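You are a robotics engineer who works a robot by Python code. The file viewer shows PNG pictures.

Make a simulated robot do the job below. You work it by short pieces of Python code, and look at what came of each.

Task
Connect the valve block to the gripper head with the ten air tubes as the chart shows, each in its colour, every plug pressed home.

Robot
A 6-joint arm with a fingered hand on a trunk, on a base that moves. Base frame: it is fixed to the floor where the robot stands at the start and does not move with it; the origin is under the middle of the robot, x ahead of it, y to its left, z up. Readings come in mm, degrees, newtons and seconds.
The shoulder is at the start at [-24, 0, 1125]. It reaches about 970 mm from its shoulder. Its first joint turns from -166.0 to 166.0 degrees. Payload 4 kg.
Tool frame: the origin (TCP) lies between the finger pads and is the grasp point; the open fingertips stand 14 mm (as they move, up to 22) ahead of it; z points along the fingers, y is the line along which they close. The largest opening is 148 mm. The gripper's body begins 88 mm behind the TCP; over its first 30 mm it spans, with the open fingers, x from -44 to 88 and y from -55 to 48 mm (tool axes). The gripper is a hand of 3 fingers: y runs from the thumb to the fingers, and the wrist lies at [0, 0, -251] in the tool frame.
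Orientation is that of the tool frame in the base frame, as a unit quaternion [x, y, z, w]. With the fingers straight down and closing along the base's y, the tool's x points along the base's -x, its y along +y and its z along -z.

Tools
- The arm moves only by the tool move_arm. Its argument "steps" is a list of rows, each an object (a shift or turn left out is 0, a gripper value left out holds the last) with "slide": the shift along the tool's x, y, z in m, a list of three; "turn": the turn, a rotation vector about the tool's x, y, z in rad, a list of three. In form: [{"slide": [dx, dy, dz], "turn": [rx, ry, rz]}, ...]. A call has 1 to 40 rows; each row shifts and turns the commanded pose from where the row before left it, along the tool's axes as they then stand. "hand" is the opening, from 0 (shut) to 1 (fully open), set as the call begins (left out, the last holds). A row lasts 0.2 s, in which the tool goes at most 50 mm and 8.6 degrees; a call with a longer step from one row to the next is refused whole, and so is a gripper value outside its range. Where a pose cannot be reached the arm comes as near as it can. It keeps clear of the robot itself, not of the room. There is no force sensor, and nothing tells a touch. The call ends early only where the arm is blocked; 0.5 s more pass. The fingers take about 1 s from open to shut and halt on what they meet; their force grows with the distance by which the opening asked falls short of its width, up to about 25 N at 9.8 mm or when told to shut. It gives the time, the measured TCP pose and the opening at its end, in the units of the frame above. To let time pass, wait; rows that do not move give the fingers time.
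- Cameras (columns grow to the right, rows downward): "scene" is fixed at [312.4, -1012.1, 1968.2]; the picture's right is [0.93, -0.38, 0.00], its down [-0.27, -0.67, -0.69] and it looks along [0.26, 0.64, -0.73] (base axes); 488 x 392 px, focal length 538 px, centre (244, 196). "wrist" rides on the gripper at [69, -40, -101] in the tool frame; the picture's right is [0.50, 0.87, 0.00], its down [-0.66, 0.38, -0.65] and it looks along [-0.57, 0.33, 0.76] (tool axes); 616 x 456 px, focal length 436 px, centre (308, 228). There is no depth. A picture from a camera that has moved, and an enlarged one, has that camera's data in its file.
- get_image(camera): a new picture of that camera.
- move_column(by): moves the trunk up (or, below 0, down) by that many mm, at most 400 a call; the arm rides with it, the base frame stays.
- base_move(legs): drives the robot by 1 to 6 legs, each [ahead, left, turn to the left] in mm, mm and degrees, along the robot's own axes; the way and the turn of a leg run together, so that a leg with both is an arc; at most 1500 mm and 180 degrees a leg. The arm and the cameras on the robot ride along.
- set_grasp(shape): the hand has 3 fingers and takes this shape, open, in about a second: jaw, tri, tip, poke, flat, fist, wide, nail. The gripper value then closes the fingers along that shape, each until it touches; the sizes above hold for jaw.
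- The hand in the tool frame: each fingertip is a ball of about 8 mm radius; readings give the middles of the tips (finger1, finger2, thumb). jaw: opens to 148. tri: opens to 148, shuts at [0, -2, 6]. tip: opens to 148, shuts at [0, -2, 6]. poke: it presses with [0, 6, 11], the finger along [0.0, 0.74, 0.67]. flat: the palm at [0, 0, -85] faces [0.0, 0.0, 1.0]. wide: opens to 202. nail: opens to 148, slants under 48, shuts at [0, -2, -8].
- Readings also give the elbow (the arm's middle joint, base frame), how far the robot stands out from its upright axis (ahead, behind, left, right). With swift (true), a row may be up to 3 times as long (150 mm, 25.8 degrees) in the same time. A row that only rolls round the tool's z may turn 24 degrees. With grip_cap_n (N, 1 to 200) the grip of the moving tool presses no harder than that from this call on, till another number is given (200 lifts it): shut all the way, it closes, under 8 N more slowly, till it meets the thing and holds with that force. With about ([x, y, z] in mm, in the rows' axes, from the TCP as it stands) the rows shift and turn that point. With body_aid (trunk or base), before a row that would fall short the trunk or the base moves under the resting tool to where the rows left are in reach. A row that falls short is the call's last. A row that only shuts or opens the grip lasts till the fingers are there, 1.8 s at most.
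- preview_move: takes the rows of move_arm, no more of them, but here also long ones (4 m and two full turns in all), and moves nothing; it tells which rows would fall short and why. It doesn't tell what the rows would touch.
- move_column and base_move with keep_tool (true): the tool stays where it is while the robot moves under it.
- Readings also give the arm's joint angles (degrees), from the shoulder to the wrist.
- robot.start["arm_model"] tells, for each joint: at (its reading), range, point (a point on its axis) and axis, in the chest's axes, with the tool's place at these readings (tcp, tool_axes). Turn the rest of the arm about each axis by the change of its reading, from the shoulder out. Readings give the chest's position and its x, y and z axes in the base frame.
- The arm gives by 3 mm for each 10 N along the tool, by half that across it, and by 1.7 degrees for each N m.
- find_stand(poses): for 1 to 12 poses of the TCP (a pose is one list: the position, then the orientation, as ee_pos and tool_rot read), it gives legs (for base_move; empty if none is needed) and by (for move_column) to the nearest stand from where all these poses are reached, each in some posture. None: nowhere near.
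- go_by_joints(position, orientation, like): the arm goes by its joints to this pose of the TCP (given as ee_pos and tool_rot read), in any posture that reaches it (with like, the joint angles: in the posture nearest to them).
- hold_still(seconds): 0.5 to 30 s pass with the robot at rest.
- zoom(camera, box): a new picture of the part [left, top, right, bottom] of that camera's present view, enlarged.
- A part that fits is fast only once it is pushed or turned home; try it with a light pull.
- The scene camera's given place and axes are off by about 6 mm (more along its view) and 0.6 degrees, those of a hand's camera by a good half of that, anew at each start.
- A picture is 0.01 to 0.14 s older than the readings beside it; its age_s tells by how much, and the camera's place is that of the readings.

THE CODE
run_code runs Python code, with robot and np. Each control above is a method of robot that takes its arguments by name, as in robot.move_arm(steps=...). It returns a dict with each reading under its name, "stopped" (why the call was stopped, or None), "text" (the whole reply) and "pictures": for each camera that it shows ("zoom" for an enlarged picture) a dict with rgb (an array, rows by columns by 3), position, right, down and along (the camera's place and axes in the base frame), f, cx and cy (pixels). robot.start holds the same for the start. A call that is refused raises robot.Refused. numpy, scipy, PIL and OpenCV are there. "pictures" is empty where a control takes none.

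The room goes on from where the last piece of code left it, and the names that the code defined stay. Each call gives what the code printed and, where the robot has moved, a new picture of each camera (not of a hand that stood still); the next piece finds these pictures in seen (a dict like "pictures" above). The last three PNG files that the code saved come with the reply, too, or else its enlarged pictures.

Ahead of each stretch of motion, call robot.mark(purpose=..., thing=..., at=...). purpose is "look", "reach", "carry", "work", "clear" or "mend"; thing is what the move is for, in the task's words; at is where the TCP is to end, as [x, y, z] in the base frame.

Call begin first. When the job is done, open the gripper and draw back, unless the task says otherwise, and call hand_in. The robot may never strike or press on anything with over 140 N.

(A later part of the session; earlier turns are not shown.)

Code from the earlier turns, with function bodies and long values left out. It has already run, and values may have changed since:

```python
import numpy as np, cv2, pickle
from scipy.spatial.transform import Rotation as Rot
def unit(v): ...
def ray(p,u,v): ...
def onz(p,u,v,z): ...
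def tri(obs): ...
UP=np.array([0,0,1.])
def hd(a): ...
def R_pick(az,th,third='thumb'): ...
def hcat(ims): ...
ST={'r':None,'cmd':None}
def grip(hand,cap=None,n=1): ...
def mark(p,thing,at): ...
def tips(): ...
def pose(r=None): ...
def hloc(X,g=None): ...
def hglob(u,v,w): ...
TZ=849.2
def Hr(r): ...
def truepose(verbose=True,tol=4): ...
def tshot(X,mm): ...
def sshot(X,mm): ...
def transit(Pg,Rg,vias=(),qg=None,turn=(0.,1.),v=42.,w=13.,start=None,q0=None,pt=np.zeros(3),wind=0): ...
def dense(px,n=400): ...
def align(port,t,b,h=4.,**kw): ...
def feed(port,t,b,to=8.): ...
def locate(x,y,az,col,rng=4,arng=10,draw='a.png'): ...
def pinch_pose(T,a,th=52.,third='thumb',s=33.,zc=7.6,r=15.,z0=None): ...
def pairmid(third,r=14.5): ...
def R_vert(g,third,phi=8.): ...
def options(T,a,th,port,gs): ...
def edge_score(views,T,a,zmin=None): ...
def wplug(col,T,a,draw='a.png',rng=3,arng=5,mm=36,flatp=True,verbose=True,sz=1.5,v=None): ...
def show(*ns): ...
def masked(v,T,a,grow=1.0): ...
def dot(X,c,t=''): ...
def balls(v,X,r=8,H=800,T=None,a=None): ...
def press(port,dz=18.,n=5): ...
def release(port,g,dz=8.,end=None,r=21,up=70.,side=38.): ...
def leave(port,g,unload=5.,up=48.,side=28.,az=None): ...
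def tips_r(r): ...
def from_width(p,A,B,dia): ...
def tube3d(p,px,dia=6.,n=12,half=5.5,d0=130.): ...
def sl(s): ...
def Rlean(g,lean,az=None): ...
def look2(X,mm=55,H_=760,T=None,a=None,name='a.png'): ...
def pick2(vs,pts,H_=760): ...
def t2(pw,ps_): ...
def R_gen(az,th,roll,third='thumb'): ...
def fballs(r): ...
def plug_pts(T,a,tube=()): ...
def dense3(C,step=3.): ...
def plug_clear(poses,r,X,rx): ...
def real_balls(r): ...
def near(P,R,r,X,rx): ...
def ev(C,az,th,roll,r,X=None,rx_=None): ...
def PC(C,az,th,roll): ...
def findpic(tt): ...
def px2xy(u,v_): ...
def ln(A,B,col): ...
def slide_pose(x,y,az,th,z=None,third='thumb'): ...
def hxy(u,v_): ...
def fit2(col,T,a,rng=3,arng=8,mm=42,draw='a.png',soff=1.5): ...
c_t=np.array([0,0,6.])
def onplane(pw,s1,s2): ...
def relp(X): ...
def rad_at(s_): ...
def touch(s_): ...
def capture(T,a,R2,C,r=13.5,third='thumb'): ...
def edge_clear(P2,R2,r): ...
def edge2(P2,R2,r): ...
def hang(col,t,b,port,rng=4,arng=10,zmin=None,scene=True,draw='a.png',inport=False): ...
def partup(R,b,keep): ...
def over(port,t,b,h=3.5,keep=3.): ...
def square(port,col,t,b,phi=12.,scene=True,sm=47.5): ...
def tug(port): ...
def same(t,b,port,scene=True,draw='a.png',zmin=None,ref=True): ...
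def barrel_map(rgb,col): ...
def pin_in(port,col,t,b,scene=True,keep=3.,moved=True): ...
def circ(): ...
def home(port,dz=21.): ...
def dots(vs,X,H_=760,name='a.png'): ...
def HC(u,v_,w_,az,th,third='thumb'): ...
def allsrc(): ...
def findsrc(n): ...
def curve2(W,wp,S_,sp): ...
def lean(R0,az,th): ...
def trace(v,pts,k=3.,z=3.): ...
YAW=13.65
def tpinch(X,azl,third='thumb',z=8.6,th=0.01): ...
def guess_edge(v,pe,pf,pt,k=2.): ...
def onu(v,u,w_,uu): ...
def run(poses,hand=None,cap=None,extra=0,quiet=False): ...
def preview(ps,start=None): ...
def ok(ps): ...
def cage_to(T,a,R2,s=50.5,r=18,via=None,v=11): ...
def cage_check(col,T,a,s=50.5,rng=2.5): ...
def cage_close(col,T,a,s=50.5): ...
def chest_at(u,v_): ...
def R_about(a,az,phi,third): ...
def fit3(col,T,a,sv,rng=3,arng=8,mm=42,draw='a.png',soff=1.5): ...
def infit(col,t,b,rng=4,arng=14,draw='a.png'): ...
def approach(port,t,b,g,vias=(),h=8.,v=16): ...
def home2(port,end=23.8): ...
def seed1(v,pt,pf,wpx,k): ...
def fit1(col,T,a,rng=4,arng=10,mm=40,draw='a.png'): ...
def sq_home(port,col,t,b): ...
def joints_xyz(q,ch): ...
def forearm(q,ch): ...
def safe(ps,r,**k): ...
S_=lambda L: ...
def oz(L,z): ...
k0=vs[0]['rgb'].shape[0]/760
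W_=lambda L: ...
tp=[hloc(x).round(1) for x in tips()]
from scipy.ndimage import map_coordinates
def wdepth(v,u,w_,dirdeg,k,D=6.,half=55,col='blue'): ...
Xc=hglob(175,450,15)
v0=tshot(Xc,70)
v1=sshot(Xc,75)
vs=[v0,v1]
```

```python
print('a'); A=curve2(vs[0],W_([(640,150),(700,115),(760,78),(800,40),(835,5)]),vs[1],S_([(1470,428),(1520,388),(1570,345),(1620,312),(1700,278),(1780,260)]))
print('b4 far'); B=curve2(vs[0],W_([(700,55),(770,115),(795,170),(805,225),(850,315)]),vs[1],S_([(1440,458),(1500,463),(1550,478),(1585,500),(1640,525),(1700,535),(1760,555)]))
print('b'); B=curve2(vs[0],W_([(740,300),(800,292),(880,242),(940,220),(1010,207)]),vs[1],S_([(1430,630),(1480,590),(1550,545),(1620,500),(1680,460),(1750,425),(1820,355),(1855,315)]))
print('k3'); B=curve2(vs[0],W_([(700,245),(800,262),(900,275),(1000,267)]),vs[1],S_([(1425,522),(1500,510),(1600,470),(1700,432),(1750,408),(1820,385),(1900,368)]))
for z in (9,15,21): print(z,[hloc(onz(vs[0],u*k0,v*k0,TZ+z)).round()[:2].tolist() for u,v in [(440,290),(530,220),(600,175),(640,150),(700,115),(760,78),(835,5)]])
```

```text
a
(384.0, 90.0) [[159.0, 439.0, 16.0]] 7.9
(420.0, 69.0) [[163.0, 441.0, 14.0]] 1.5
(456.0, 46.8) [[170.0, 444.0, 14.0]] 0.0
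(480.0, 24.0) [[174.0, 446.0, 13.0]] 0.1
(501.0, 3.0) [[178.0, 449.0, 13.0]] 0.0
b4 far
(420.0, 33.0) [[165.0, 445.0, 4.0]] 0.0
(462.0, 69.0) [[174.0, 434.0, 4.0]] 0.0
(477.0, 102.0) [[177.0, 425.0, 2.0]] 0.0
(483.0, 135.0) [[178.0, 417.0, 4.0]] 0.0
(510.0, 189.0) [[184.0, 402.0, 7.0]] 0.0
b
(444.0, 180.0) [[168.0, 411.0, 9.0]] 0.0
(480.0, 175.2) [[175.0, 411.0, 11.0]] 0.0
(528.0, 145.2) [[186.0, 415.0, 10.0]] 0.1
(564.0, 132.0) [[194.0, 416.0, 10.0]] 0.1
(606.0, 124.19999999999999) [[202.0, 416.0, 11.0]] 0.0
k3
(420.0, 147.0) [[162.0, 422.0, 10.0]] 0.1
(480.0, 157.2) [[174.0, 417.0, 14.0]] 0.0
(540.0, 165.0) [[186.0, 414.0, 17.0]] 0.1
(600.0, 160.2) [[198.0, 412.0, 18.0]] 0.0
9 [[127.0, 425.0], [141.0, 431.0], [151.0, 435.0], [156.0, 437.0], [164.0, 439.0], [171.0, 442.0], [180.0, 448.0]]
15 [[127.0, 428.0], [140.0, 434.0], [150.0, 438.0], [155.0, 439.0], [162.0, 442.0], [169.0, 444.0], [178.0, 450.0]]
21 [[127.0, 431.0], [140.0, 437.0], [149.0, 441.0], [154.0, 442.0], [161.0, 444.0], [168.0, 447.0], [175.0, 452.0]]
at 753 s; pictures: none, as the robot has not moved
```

```python
print(oz([(1570,345),(1620,312),(1700,278),(1780,260)],[13,11,8,6]))
X=hglob(186,455,0); Pg,Rg=tpinch(X,128+YAW,'thumb',z=26); Pg=Pg+hd(128+YAW)*2.0
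P,R=pose(); ST['cmd']=(P,R); c0=P+R@c_t; c1=Pg+Rg@c_t
ps=transit(Pg,Rg,vias=[c0*.9+c1*.1+UP*16,(c0+c1)/2+UP*20,c0*.08+c1*.92+UP*10],pt=c_t,v=16,w=6); safe(ps,17); ok(ps)
mark('mend','blue tube 4-H',Pg); run(ps,hand=Hr(17),extra=1)
vs=look2(circ()-UP*12,50); print(hloc(circ()))
```

```text
[[192. 454.  13.]
 [206. 461.  11.]
 [225. 465.   8.]
 [241. 464.   6.]]
transit rows 9 roll 5.0 end [-33.  52.   0.  66.  -5.  56.  88.] min [-34.  41.   0.  66.  -6.  43.  85.] max [-33.  52.   0.  90.  -5.  56.  88.] step 4.0
[('table', (14.5, 'f20', 0)), ('tabL', (200.6, 'f22', 0)), ('plate', (204.3, 'f22', 0)), ('mod', (208.8, 'f22', 0))]
t 755.7 P [620.26 502.19 882.96] dP [-1.12 -2.83  1.76] dR [ 0.02 -0.05 -0.51] w 18.2 tips [[14.9, 9.5, 5.5], [-14.4, 7.4, 5.6], [-0.2, -17.1, 5.9]] q [-34.  52.   0.  66.  -5.  56.  88.]
[185.4  451.95  28.09]
at 756 s; pictures: scene, wrist, a.png
```

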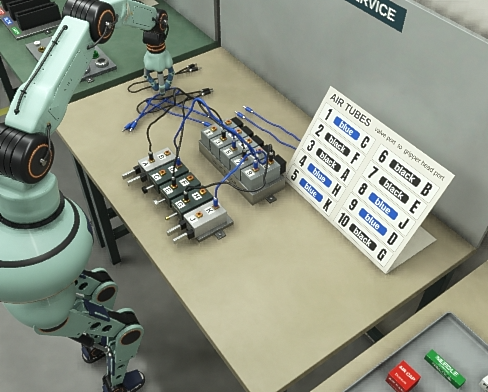

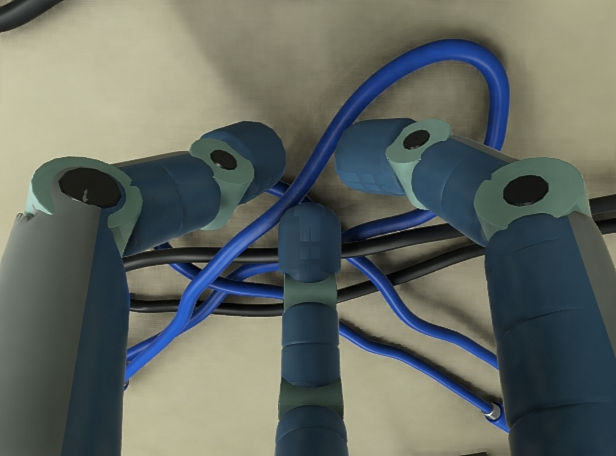

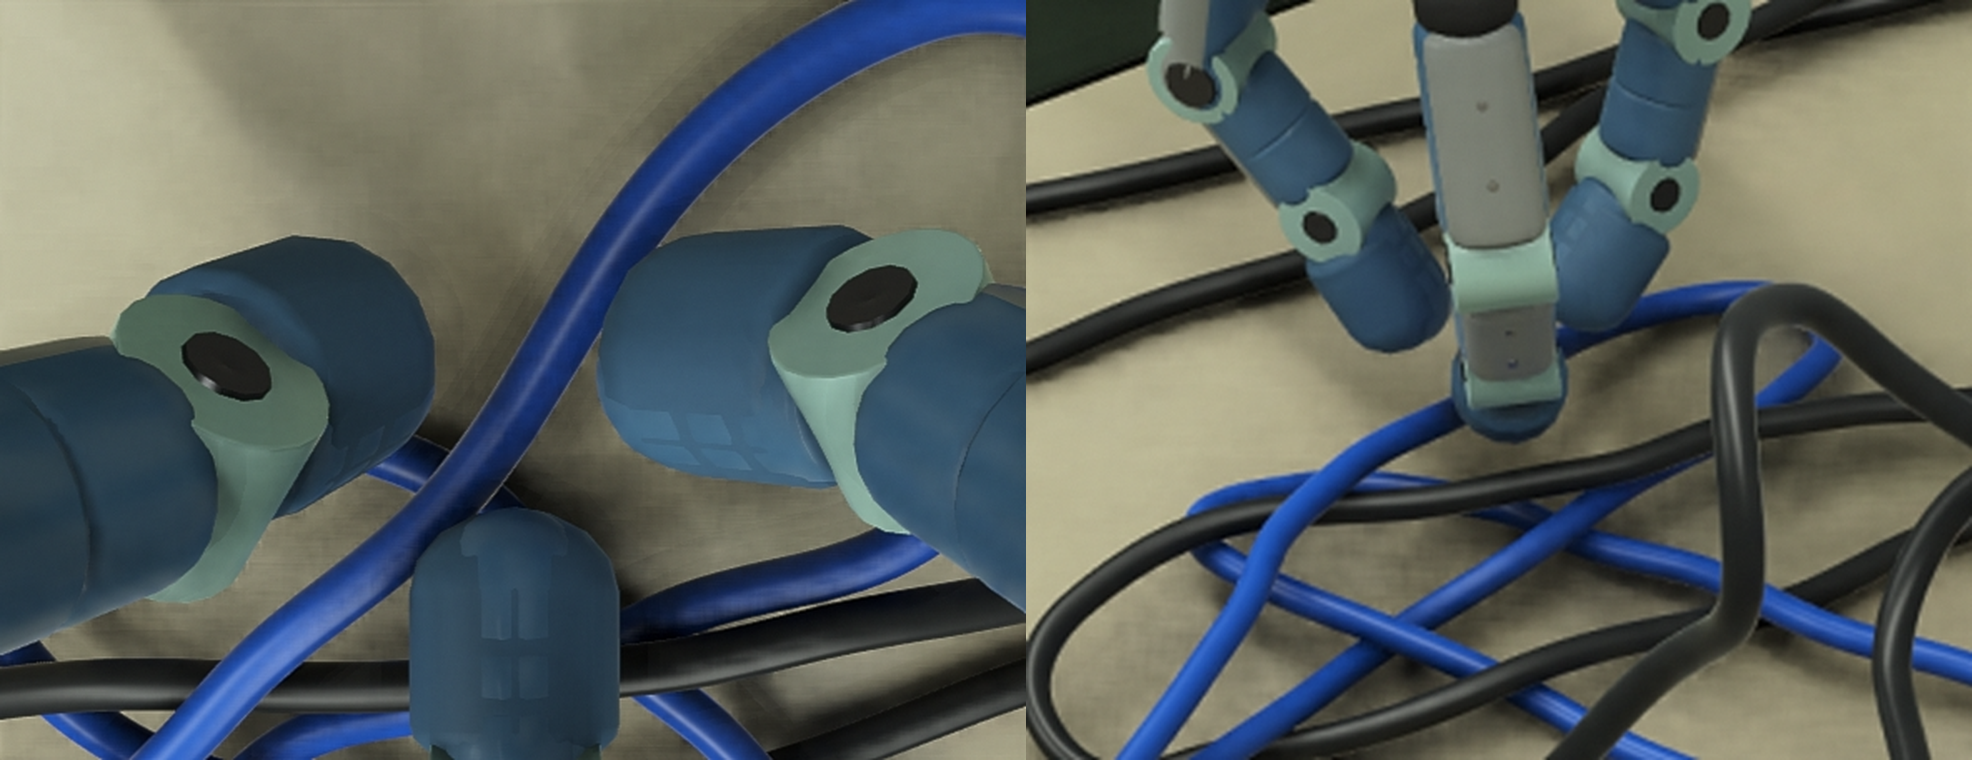

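```python
print('a'); A=curve2(vs[0],W_([(230,690),(330,605),(400,545),(470,475),(520,400),(570,310),(630,220),(700,140),(800,60),(900,15)]),vs[1],S_([(1200,655),(1250,580),(1280,520),(1330,475),(1390,437),(1450,412),(1570,342),(1640,315),(1700,298),(1760,292)]))
print('b4',[hloc(onz(vs[0],u*k0,v*k0,TZ+3)).round()[:2].tolist() for u,v in [(400,455),(490,500)]])
```

```text
a
(138.0, 414.0) [[145.0, 434.0, 26.0]] 0.1
(198.0, 363.0) [[160.0, 439.0, 24.0]] 0.1
(240.0, 327.0) [[169.0, 442.0, 22.0]] 0.1
(282.0, 285.0) [[178.0, 446.0, 20.0]] 0.0
(312.0, 240.0) [[185.0, 450.0, 17.0]] 0.1
(342.0, 186.0) [[193.0, 456.0, 14.0]] 0.1
(378.0, 132.0) [[201.0, 461.0, 11.0]] 0.1
(420.0, 84.0) [[209.0, 465.0, 8.0]] 0.1
(480.0, 36.0) [[219.0, 467.0, 6.0]] 0.0
(540.0, 9.0) [[229.0, 467.0, 5.0]] 0.1
b4 [[167.0, 440.0], [174.0, 430.0]]
at 756 s; pictures: none, as the robot has not moved
```

```python
X=hglob(186.5,451,0); R2=lean(R_pick(123+YAW,0.01,'thumb'),213+YAW,7); print(hloc(X+R2[:,2]*100)-hloc(X))
C=X+UP*13.5-hd(123+YAW)*4.2; Pg=C-R2@c_t
P,R=pose(); err=P-ST['cmd'][0]; print(err); ST['cmd']=(P,R); c0=P+R@c_t
ps=transit(Pg,R2,vias=[C+UP*11-R2[:,2]*0],pt=c_t,v=8,w=4); safe(ps,20); ok(ps)
run(ps,hand=Hr(20),extra=1)
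vs=look2(circ(),50); print(hloc(circ()),[hloc(x).round(1) for x in tips()])
```

```text
[-10.23  -6.62 -99.25]
[-1.12 -2.83  1.76]
transit rows 4 roll 4.0 end [-33.  58.   0.  55.  -4.  68.  91.] min [-34.  52.   0.  55.  -5.  56.  88.] max [-33.  58.   0.  66.  -4.  68.  91.] step 4.0
[('table', (1.6, 'f10', 3)), ('vtab', (236.9, 'f22', 1)), ('vbase', (251.2, 'f22', 1)), ('plate', (254.4, 'f22', 1))]
t 756.8 P [626.17 502.68 866.66] dP [ 0.77  3.01 -2.  ] dR [-0.09  0.07  0.37] w 24.4 tips [[16.5, 10.5, 6.2], [-17.1, 9.5, 6.2], [0.0, -20.0, 6.5]] q [-33.  60.   0.  53.  -4.  69.  91.]
[190.05 450.29  11.22] [array([209.7, 450.4,   9.3]), array([181.3, 432.9,  13.4]), array([179.2, 466.9,  11. ])]
at 757 s; pictures: scene, wrist, a.png
```

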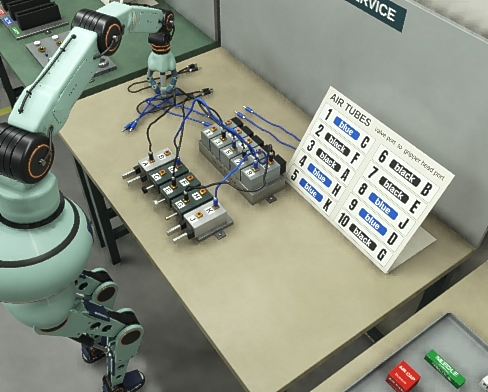

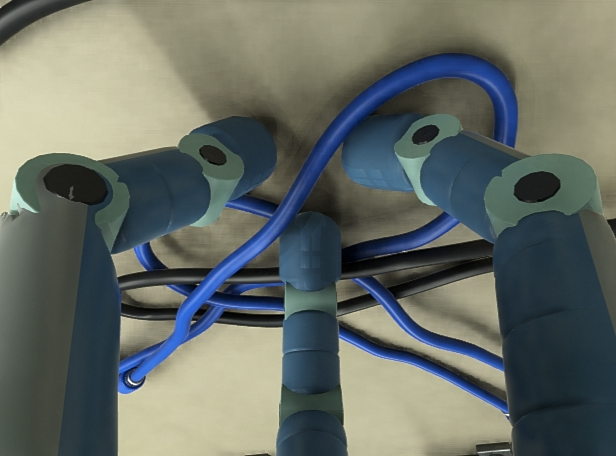

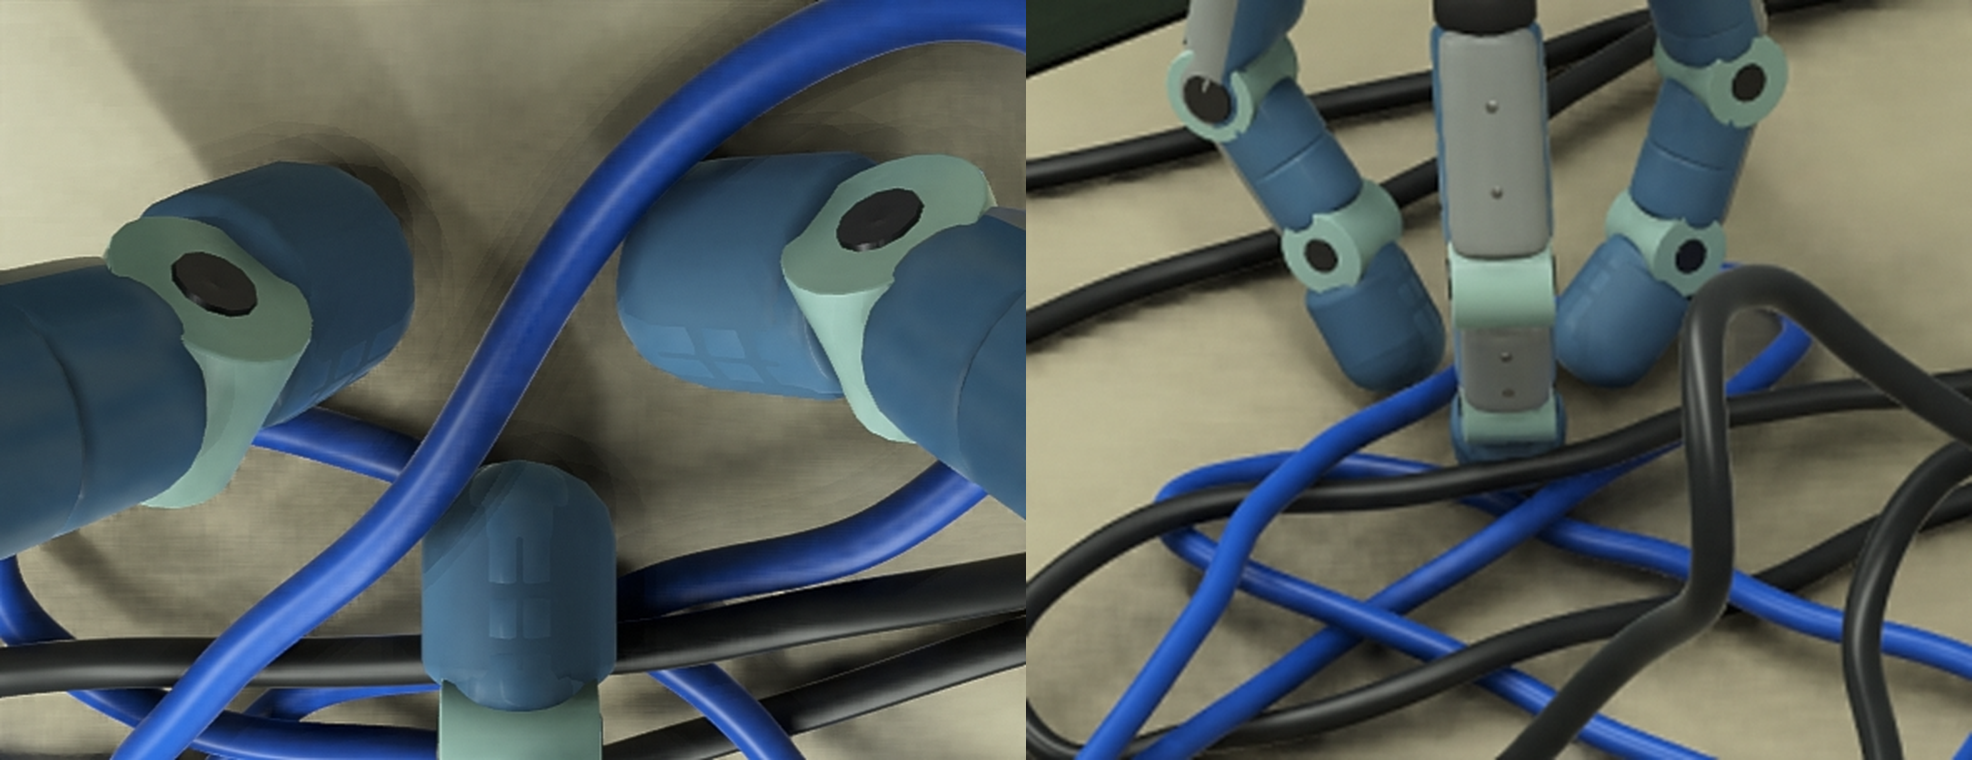

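```python
P,R=pose(); ST['cmd']=(P,R); mark('reach','blue tube 4-H',P)
run([(P+UP*1.5,R)],hand=0,cap=4,extra=0); grip(0,4)
vs=look2(circ(),50); print(hloc(circ()))
```

```text
t 757.5 P [625.9  503.5  867.89] dP [-0.26  0.82 -0.27] dR [ 0.15 -0.11  0.04] w 10.8 tips [[11.8, 6.8, 5.6], [-12.1, 7.2, 6.5], [0.1, -13.9, 5.9]] q [-33.  59.   0.  53.  -4.  69.  91.]
t 758.3 P [625.92 503.53 868.06] dP [-0.25  0.84 -0.1 ] dR [ 0.16 -0.13  0.03] w 0.0 tips [[9.7, 7.0, 7.5], [-10.3, 5.7, 6.6], [0.2, -11.6, 7.6]] q [-33.  59.   0.  53.  -4.  69.  91.]
[190.24 450.81  11.68]
at 758 s; pictures: scene, wrist, a.png
```

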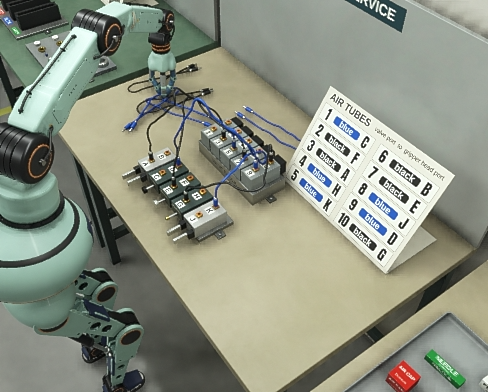

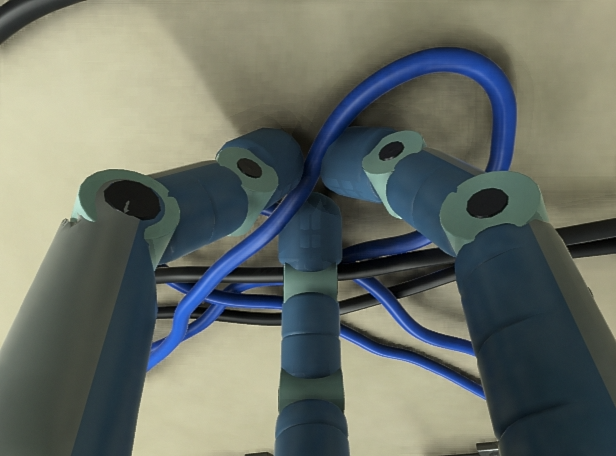

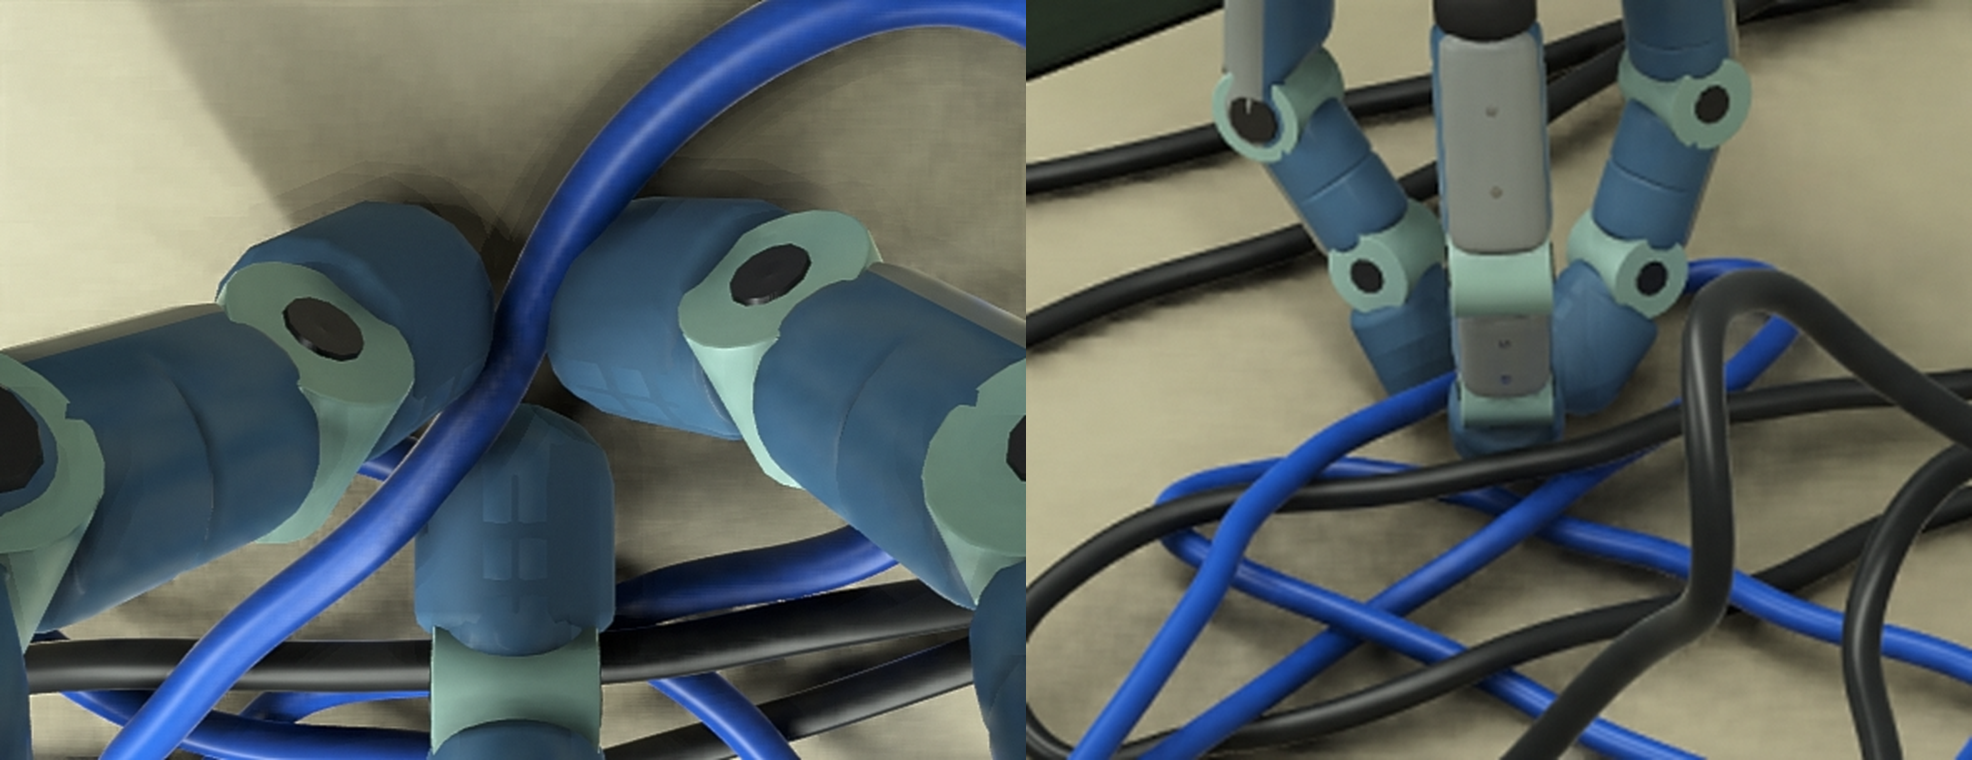

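```python
P,R=pose(); ST['cmd']=(P,R); R0=R_pick(123+YAW,0.01,'thumb'); R2=lean(R0,30+YAW,24)
C=hglob(275,495,175); print(hloc(C+R2[:,2]*100)-hloc(C))
ps=transit(C-R2@c_t,R2,vias=[hglob(200,456,42),hglob(240,478,110)],pt=c_t,v=20,w=5); safe(ps,12); ok(ps)
mark('carry','blue tube 4-H',ps[-1][0]); run(ps,extra=1)
v1=sshot(hglob(180,440,70),210); balls(v1,[],H=900).save('a.png')
```

```text
[ 35.22  20.35 -91.35]
transit rows 13 roll 0.0 end [-34.  41.   0.  64.  -7.  44.  93.] min [-34.  41.   0.  53.  -7.  44.  91.] max [-33.  59.   0.  64.  -4.  69.  93.] step 2.0
[('table', (5.3, 'f10', 0)), ('vtab', (246.6, 'f22', 0)), ('vbase', (262.3, 'f22', 0)), ('plate', (266.1, 'f22', 0))]
t 761.1 P [ 697.08  561.21 1029.44] dP [ 1.4  -2.78 -0.24] dR [-0.24  0.31 -0.13] w 0.0 tips [[9.3, 6.0, 7.2], [-9.9, 5.5, 8.0], [0.2, -10.0, 6.8]] q [-33.  42.   0.  63.  -7.  45.  93.]
at 761 s; pictures: scene, wrist, a.png
```

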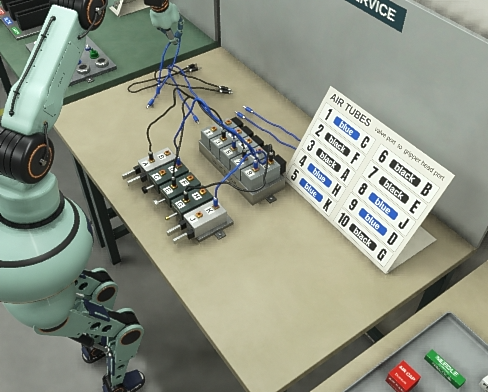

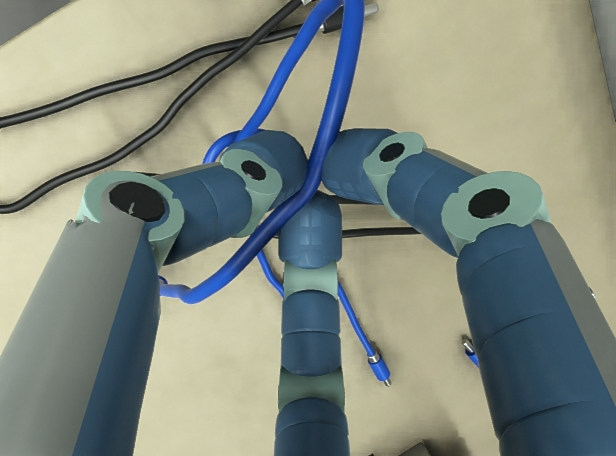

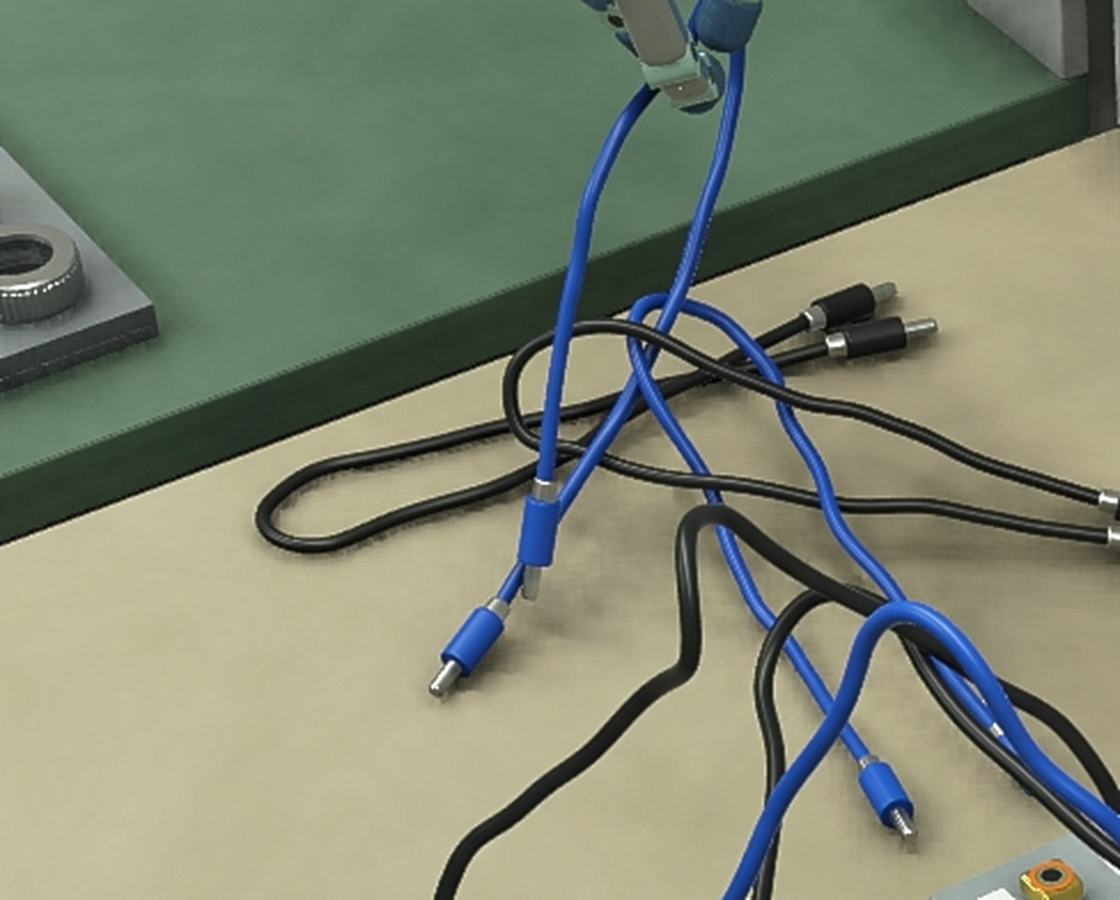

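```python
R2=lean(R0,30+YAW,36); C=hglob(315,505,275)
ps=transit(C-R2@c_t,R2,pt=c_t,v=18,w=5); safe(ps,12); ok(ps)
mark('carry','blue tube 4-H',ps[-1][0]); run(ps,extra=1)
v1=sshot(hglob(230,450,120),230); balls(v1,[],H=900).save('a.png')
```

```text
transit rows 9 roll -0.0 end [-33.  37.   0.  60.  -7.  41.  92.] min [-34.  37.   0.  60.  -7.  41.  92.] max [-33.  42.   0.  64.  -7.  45.  93.] step 1.0
[('table', (164.3, 'f20', 0)), ('valve', (328.9, 'f22', 0)), ('vbase', (334.5, 'f22', 0)), ('vtab', (336.4, 'f22', 0))]
t 763.4 P [ 732.5   580.75 1129.78] dP [ 1.09 -1.65  0.72] dR [ 0.01 -0.06 -0.13] w 0.0 tips [[9.1, 7.0, 7.2], [-9.9, 5.5, 8.0], [0.2, -10.0, 6.8]] q [-33.  37.   0.  59.  -7.  41.  92.]
at 763 s; pictures: scene, wrist, a.png
```

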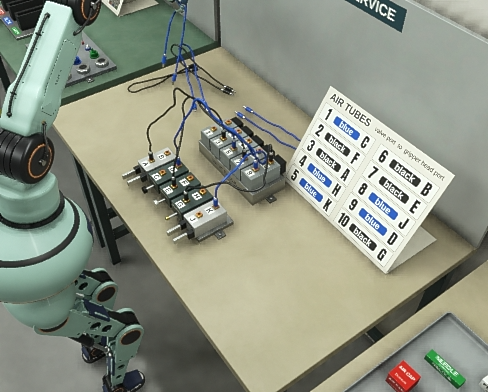

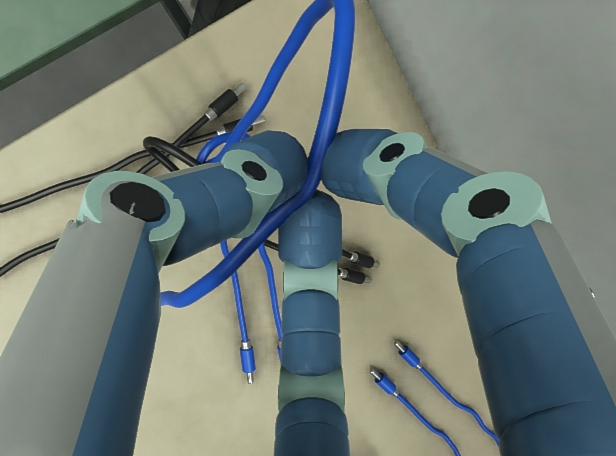

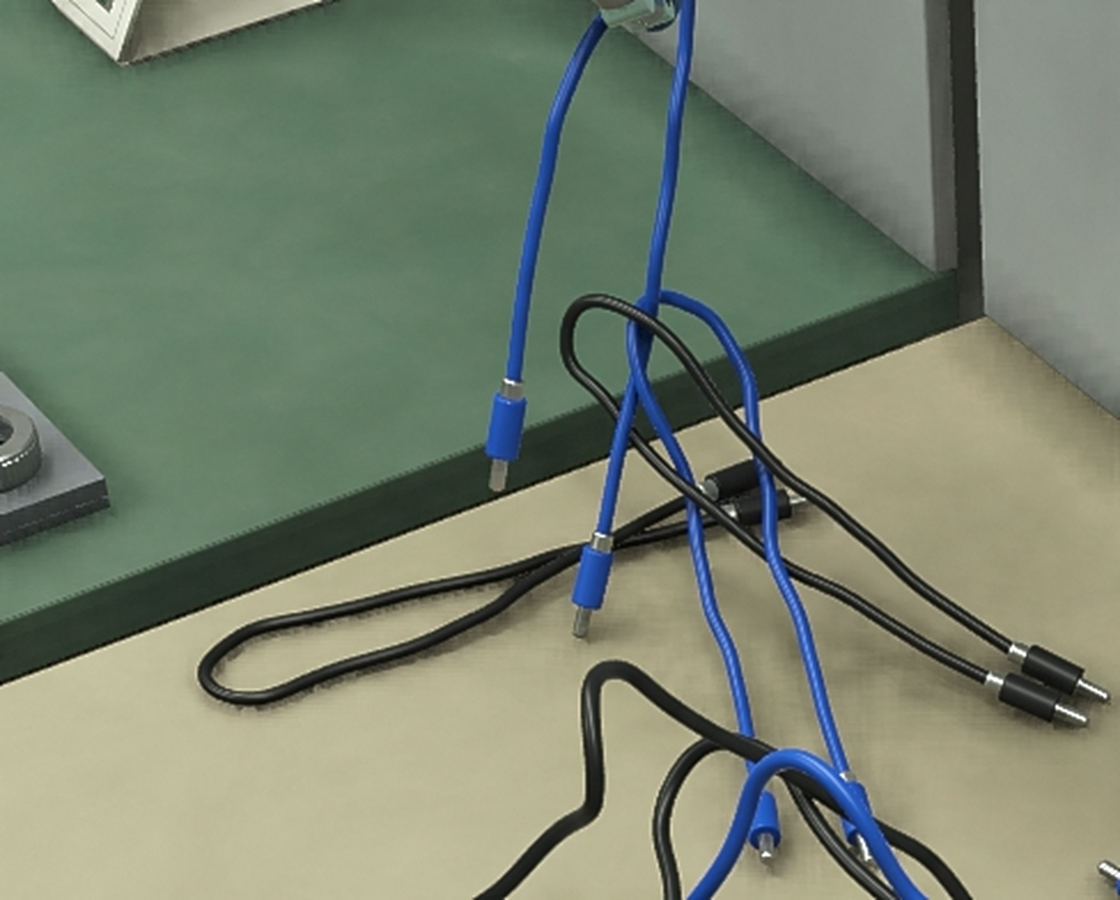

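```python
C=hglob(325,415,295)
ps=transit(C-R2@c_t,R2,pt=c_t,v=26,w=5); safe(ps,12); ok(ps)
mark('carry','blue tube 4-H',ps[-1][0]); run(ps,extra=2)
v1=sshot(hglob(250,410,120),240); balls(v1,[],H=900).save('a.png')
```

```text
transit rows 6 roll 0.0 end [-25.  30.   0.  68.   1.  39.  79.] min [-33.  30.   0.  59.  -7.  39.  79.] max [-25.  37.   0.  68.   1.  41.  92.] step 3.0
[('table', (260.0, 'f20', 0)), ('valve', (311.6, 'f22', 5)), ('fit2', (321.5, 'f22', 5)), ('fit1', (333.6, 'f22', 5))]
t 765.1 P [ 762.89  497.91 1148.59] dP [ 0.52  0.61 -0.46] dR [-0.37  0.07 -0.01] w 0.0 tips [[9.1, 7.0, 7.2], [-9.9, 5.5, 8.0], [0.2, -10.0, 6.8]] q [-25.  30.   0.  67.   1.  40.  80.]
at 766 s; pictures: scene, wrist, a.png
```

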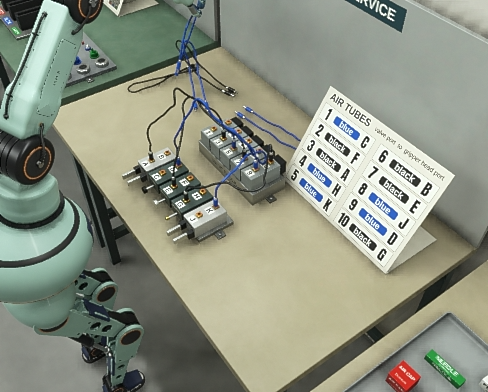

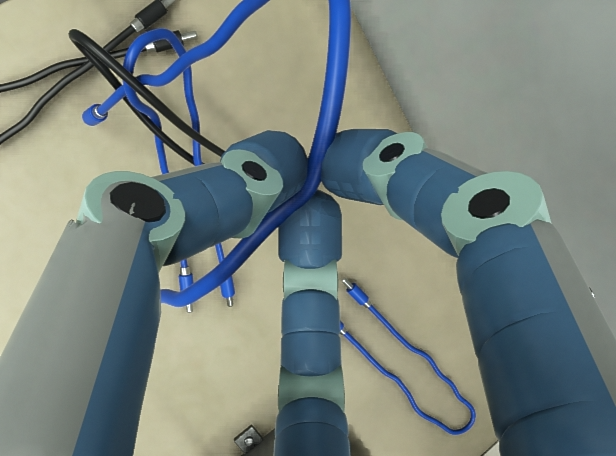

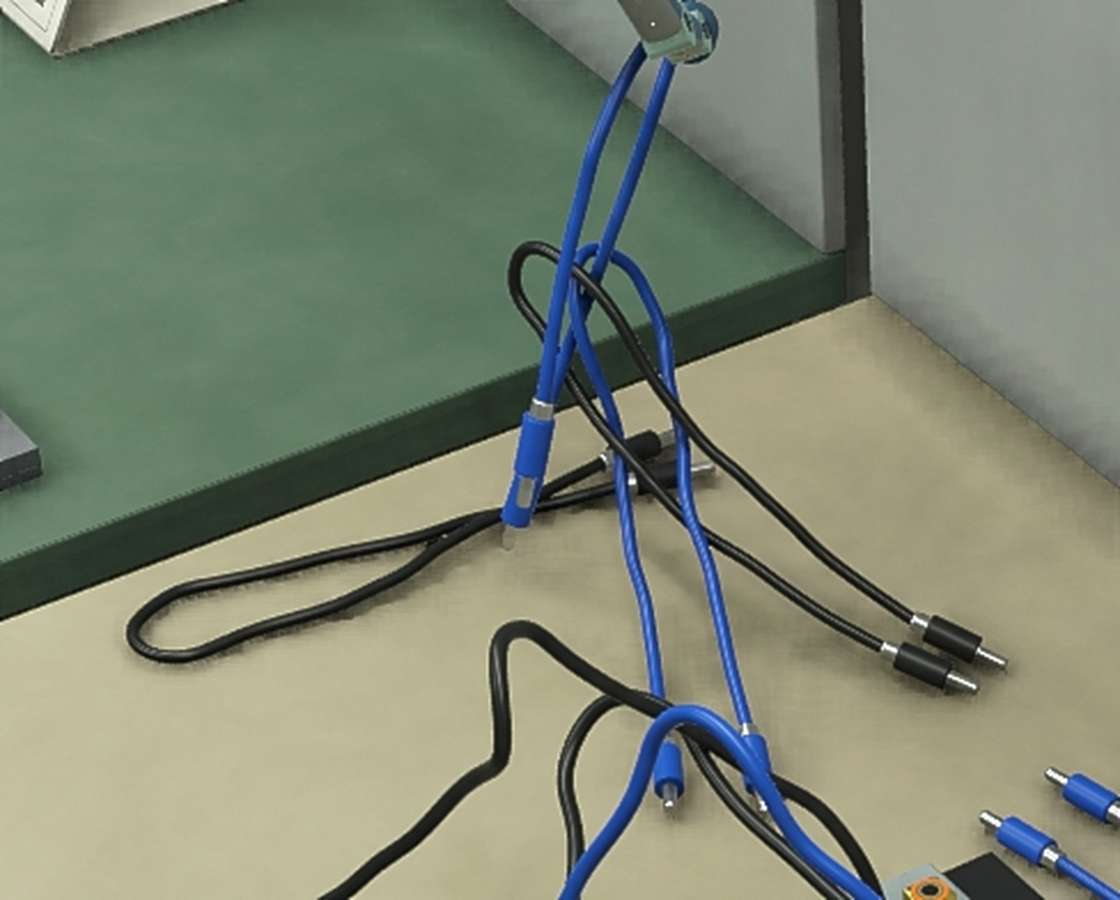

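```python
truepose(verbose=False)
z0=dict(robot.zoom(camera='wrist',box=[40,0,290,185])['pictures']['zoom']); z0['fixed']=True
for k in('position','right','down','along'): z0[k]=ST['cam'][k]
X=tri([(ST['cam'],135,80),(v1,585*v1['rgb'].shape[0]/900,300*v1['rgb'].shape[0]/900)])[0]; print(hloc(X))
z1=sshot(X-UP*25,95); vs=[z0,z1]; hcat([balls(v_,[],H=760) for v_ in vs]).save('a.png')
```

```text
[309.21 487.47 130.63]
at 766 s; pictures: a.png
```

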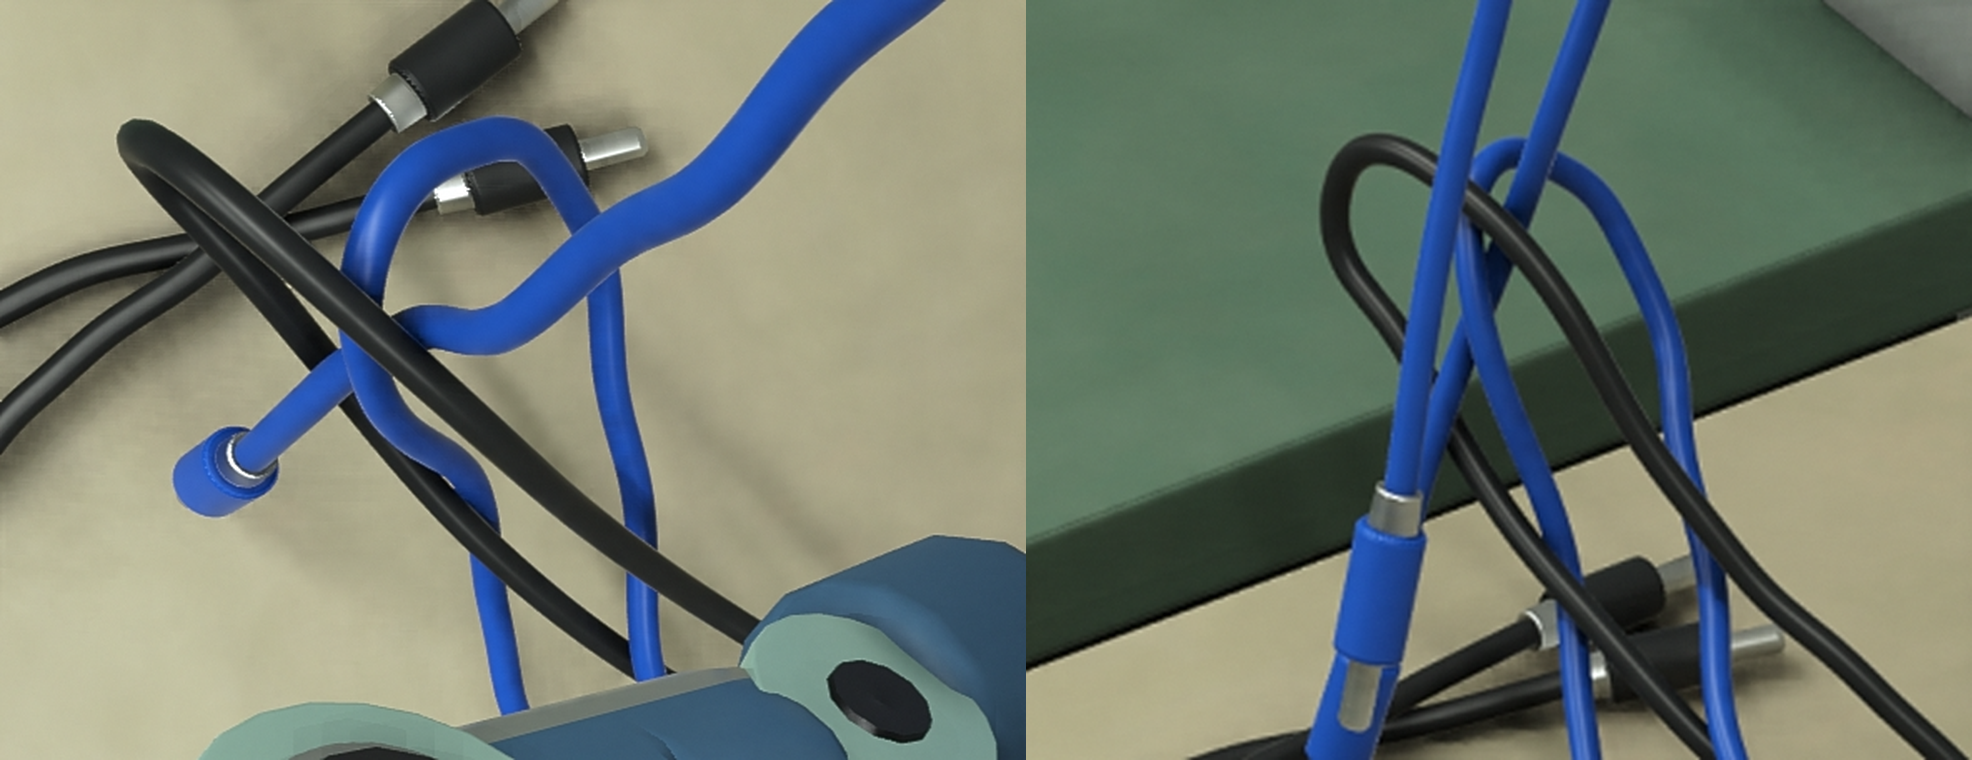

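```python
R3=R2@Rot.from_rotvec([0,0,-np.radians(110)]).as_matrix(); C=hglob(315,480,330)
ps=transit(C-R3@c_t,R3,pt=c_t,v=26,w=16); safe(ps,12); ok(ps)
mark('carry','blue tube 4-H',ps[-1][0]); run(ps,extra=2)
v1=sshot(hglob(270,440,120),240); balls(v1,[],H=900).save('a.png')
```

```text
transit rows 10 roll -110.0 end [-31.  34.   0.  57.  -5.  47. -22.] min [-31.  30.   0.  57.  -5.  39. -22.] max [-25.  34.   0.  68.   1.  47.  80.] step 13.0
[('table', (279.6, 'f20', 0)), ('valve', (313.5, 'f22', 0)), ('fit2', (323.6, 'f22', 0)), ('fit1', (335.9, 'f22', 0))]
t 768.9 P [ 738.61  558.27 1185.54] dP [1.3  0.17 1.49] dR [-0.12  0.1  -0.44] w 0.0 tips [[9.1, 7.0, 7.2], [-9.9, 5.5, 8.0], [0.2, -10.0, 6.8]] q [-32.  34.   0.  56.  -5.  48. -21.]
at 770 s; pictures: scene, wrist, a.png
```

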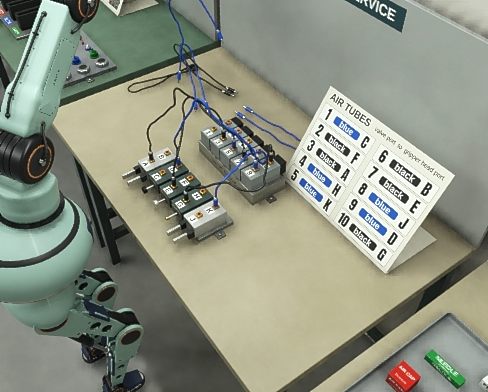

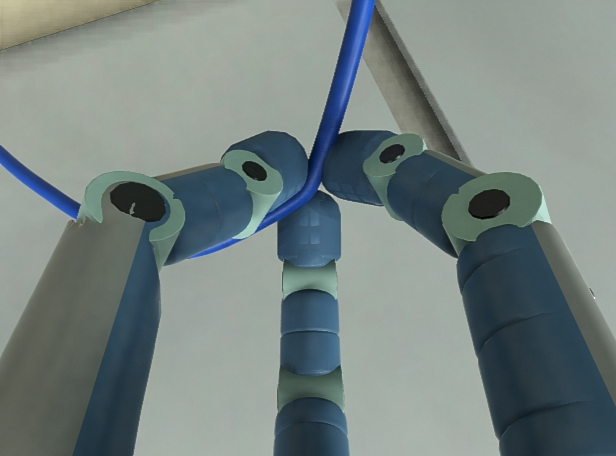

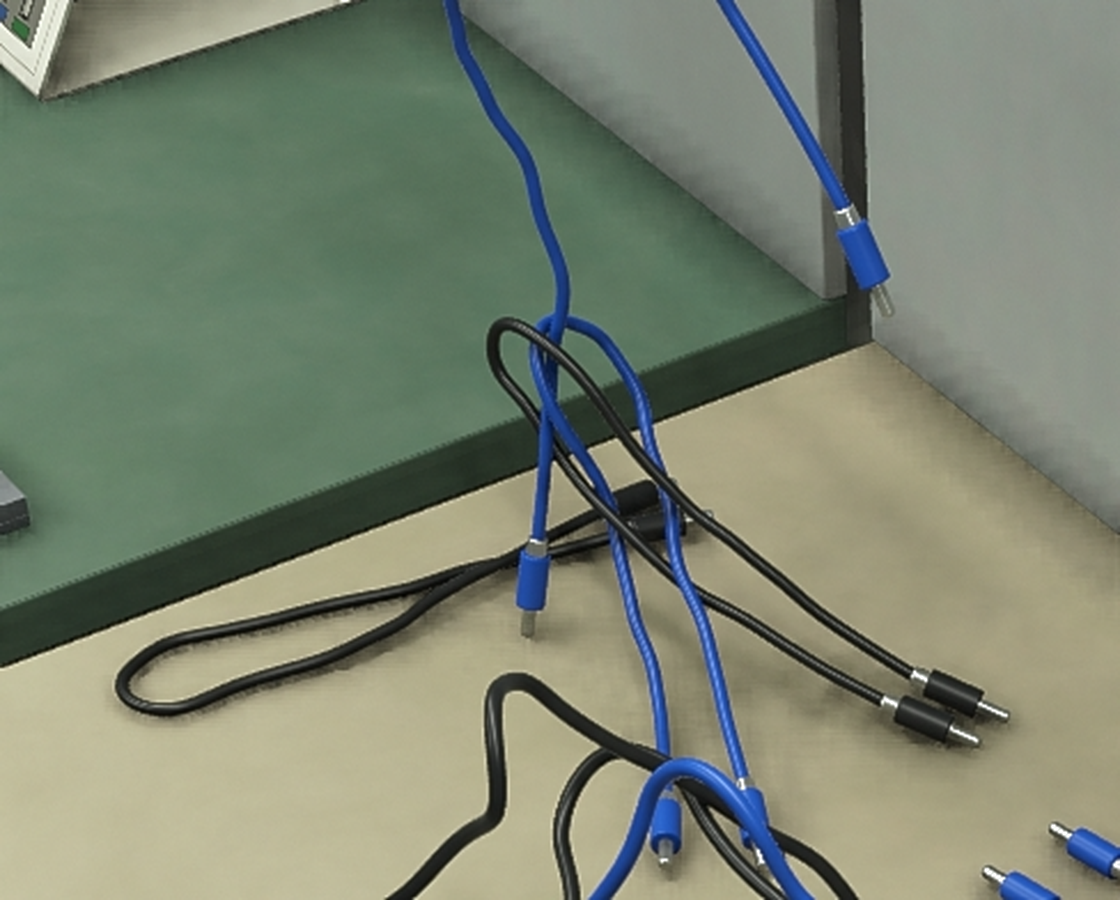

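```python
k=v1['rgb'].shape[0]/900; X=onz(v1,555*k,400*k,TZ+130); print(hloc(X)); z1=sshot(X,75); balls(z1,[],H=900).save('a.png'); print(z1['f'])
```

```text
[280.11 459.47 130.  ]
5251.1
at 770 s; pictures: a.png
```

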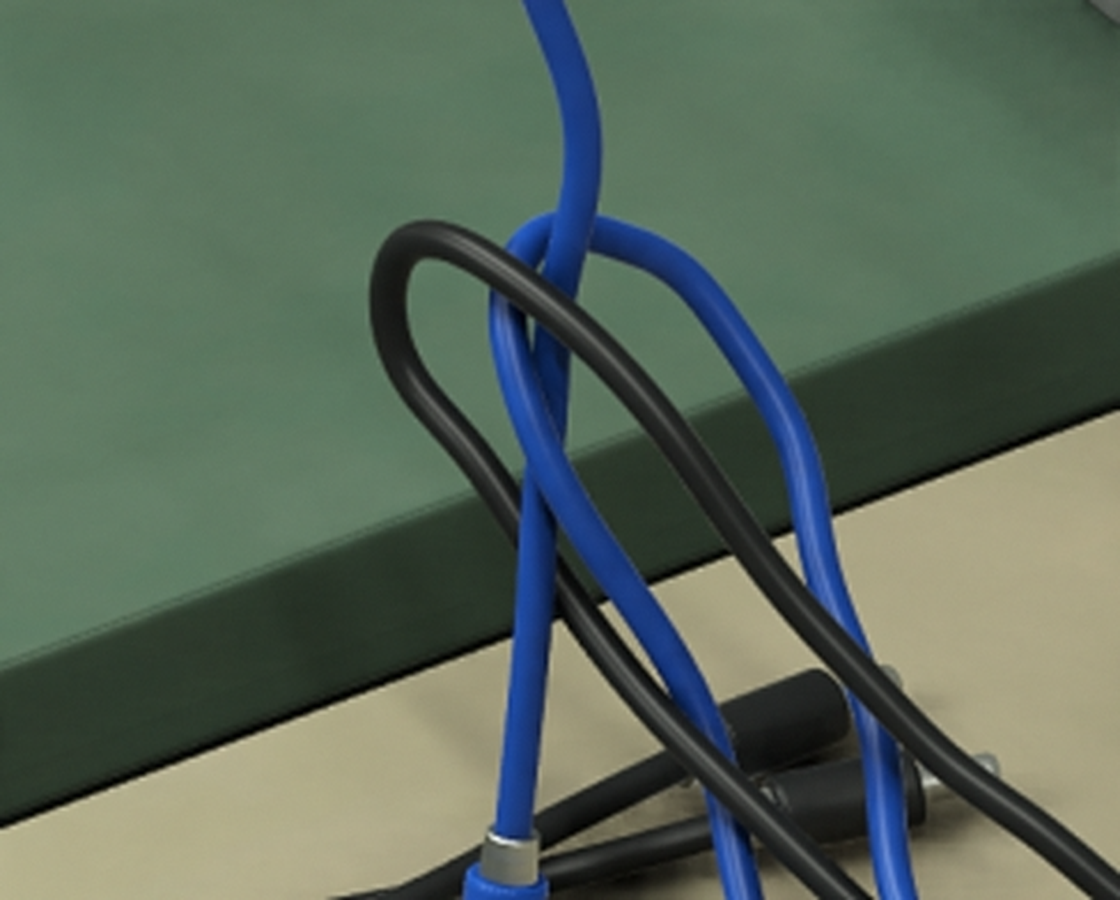

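```python
R4=lean(R0,30+YAW,22)@Rot.from_rotvec([0,0,-np.radians(80)]).as_matrix(); C=hglob(215,420,455)
ps=transit(C-R4@c_t,R4,pt=c_t,v=24,w=8); safe(ps,12); ok(ps)
mark('carry','blue tube 4-H',ps[-1][0]); run(ps,extra=2)
v1=sshot(hglob(220,400,140),260); balls(v1,[],H=900).save('a.png')
```

```text
transit rows 10 roll 30.0 end [-32.  25.   0.  46.  -4.  81.   8.] min [-32.  25.   0.  46.  -5.  48. -21.] max [-31.  34.   0.  57.  -4.  81.   8.] step 5.0
[('table', (316.5, 'th0', 0)), ('valve', (387.2, 'th2', 0)), ('fit2', (395.0, 'th2', 0)), ('fit1', (402.5, 'th2', 0))]
t 772.0 P [ 657.75  476.43 1312.63] dP [ 2.53 -0.65  2.87] dR [-0.11  0.14 -0.15] w 0.0 tips [[9.1, 7.0, 7.2], [-9.9, 5.5, 8.0], [0.2, -10.0, 6.8]] q [-32.  26.   0.  43.  -4.  83.   8.]
at 774 s; pictures: scene, wrist, a.png
```

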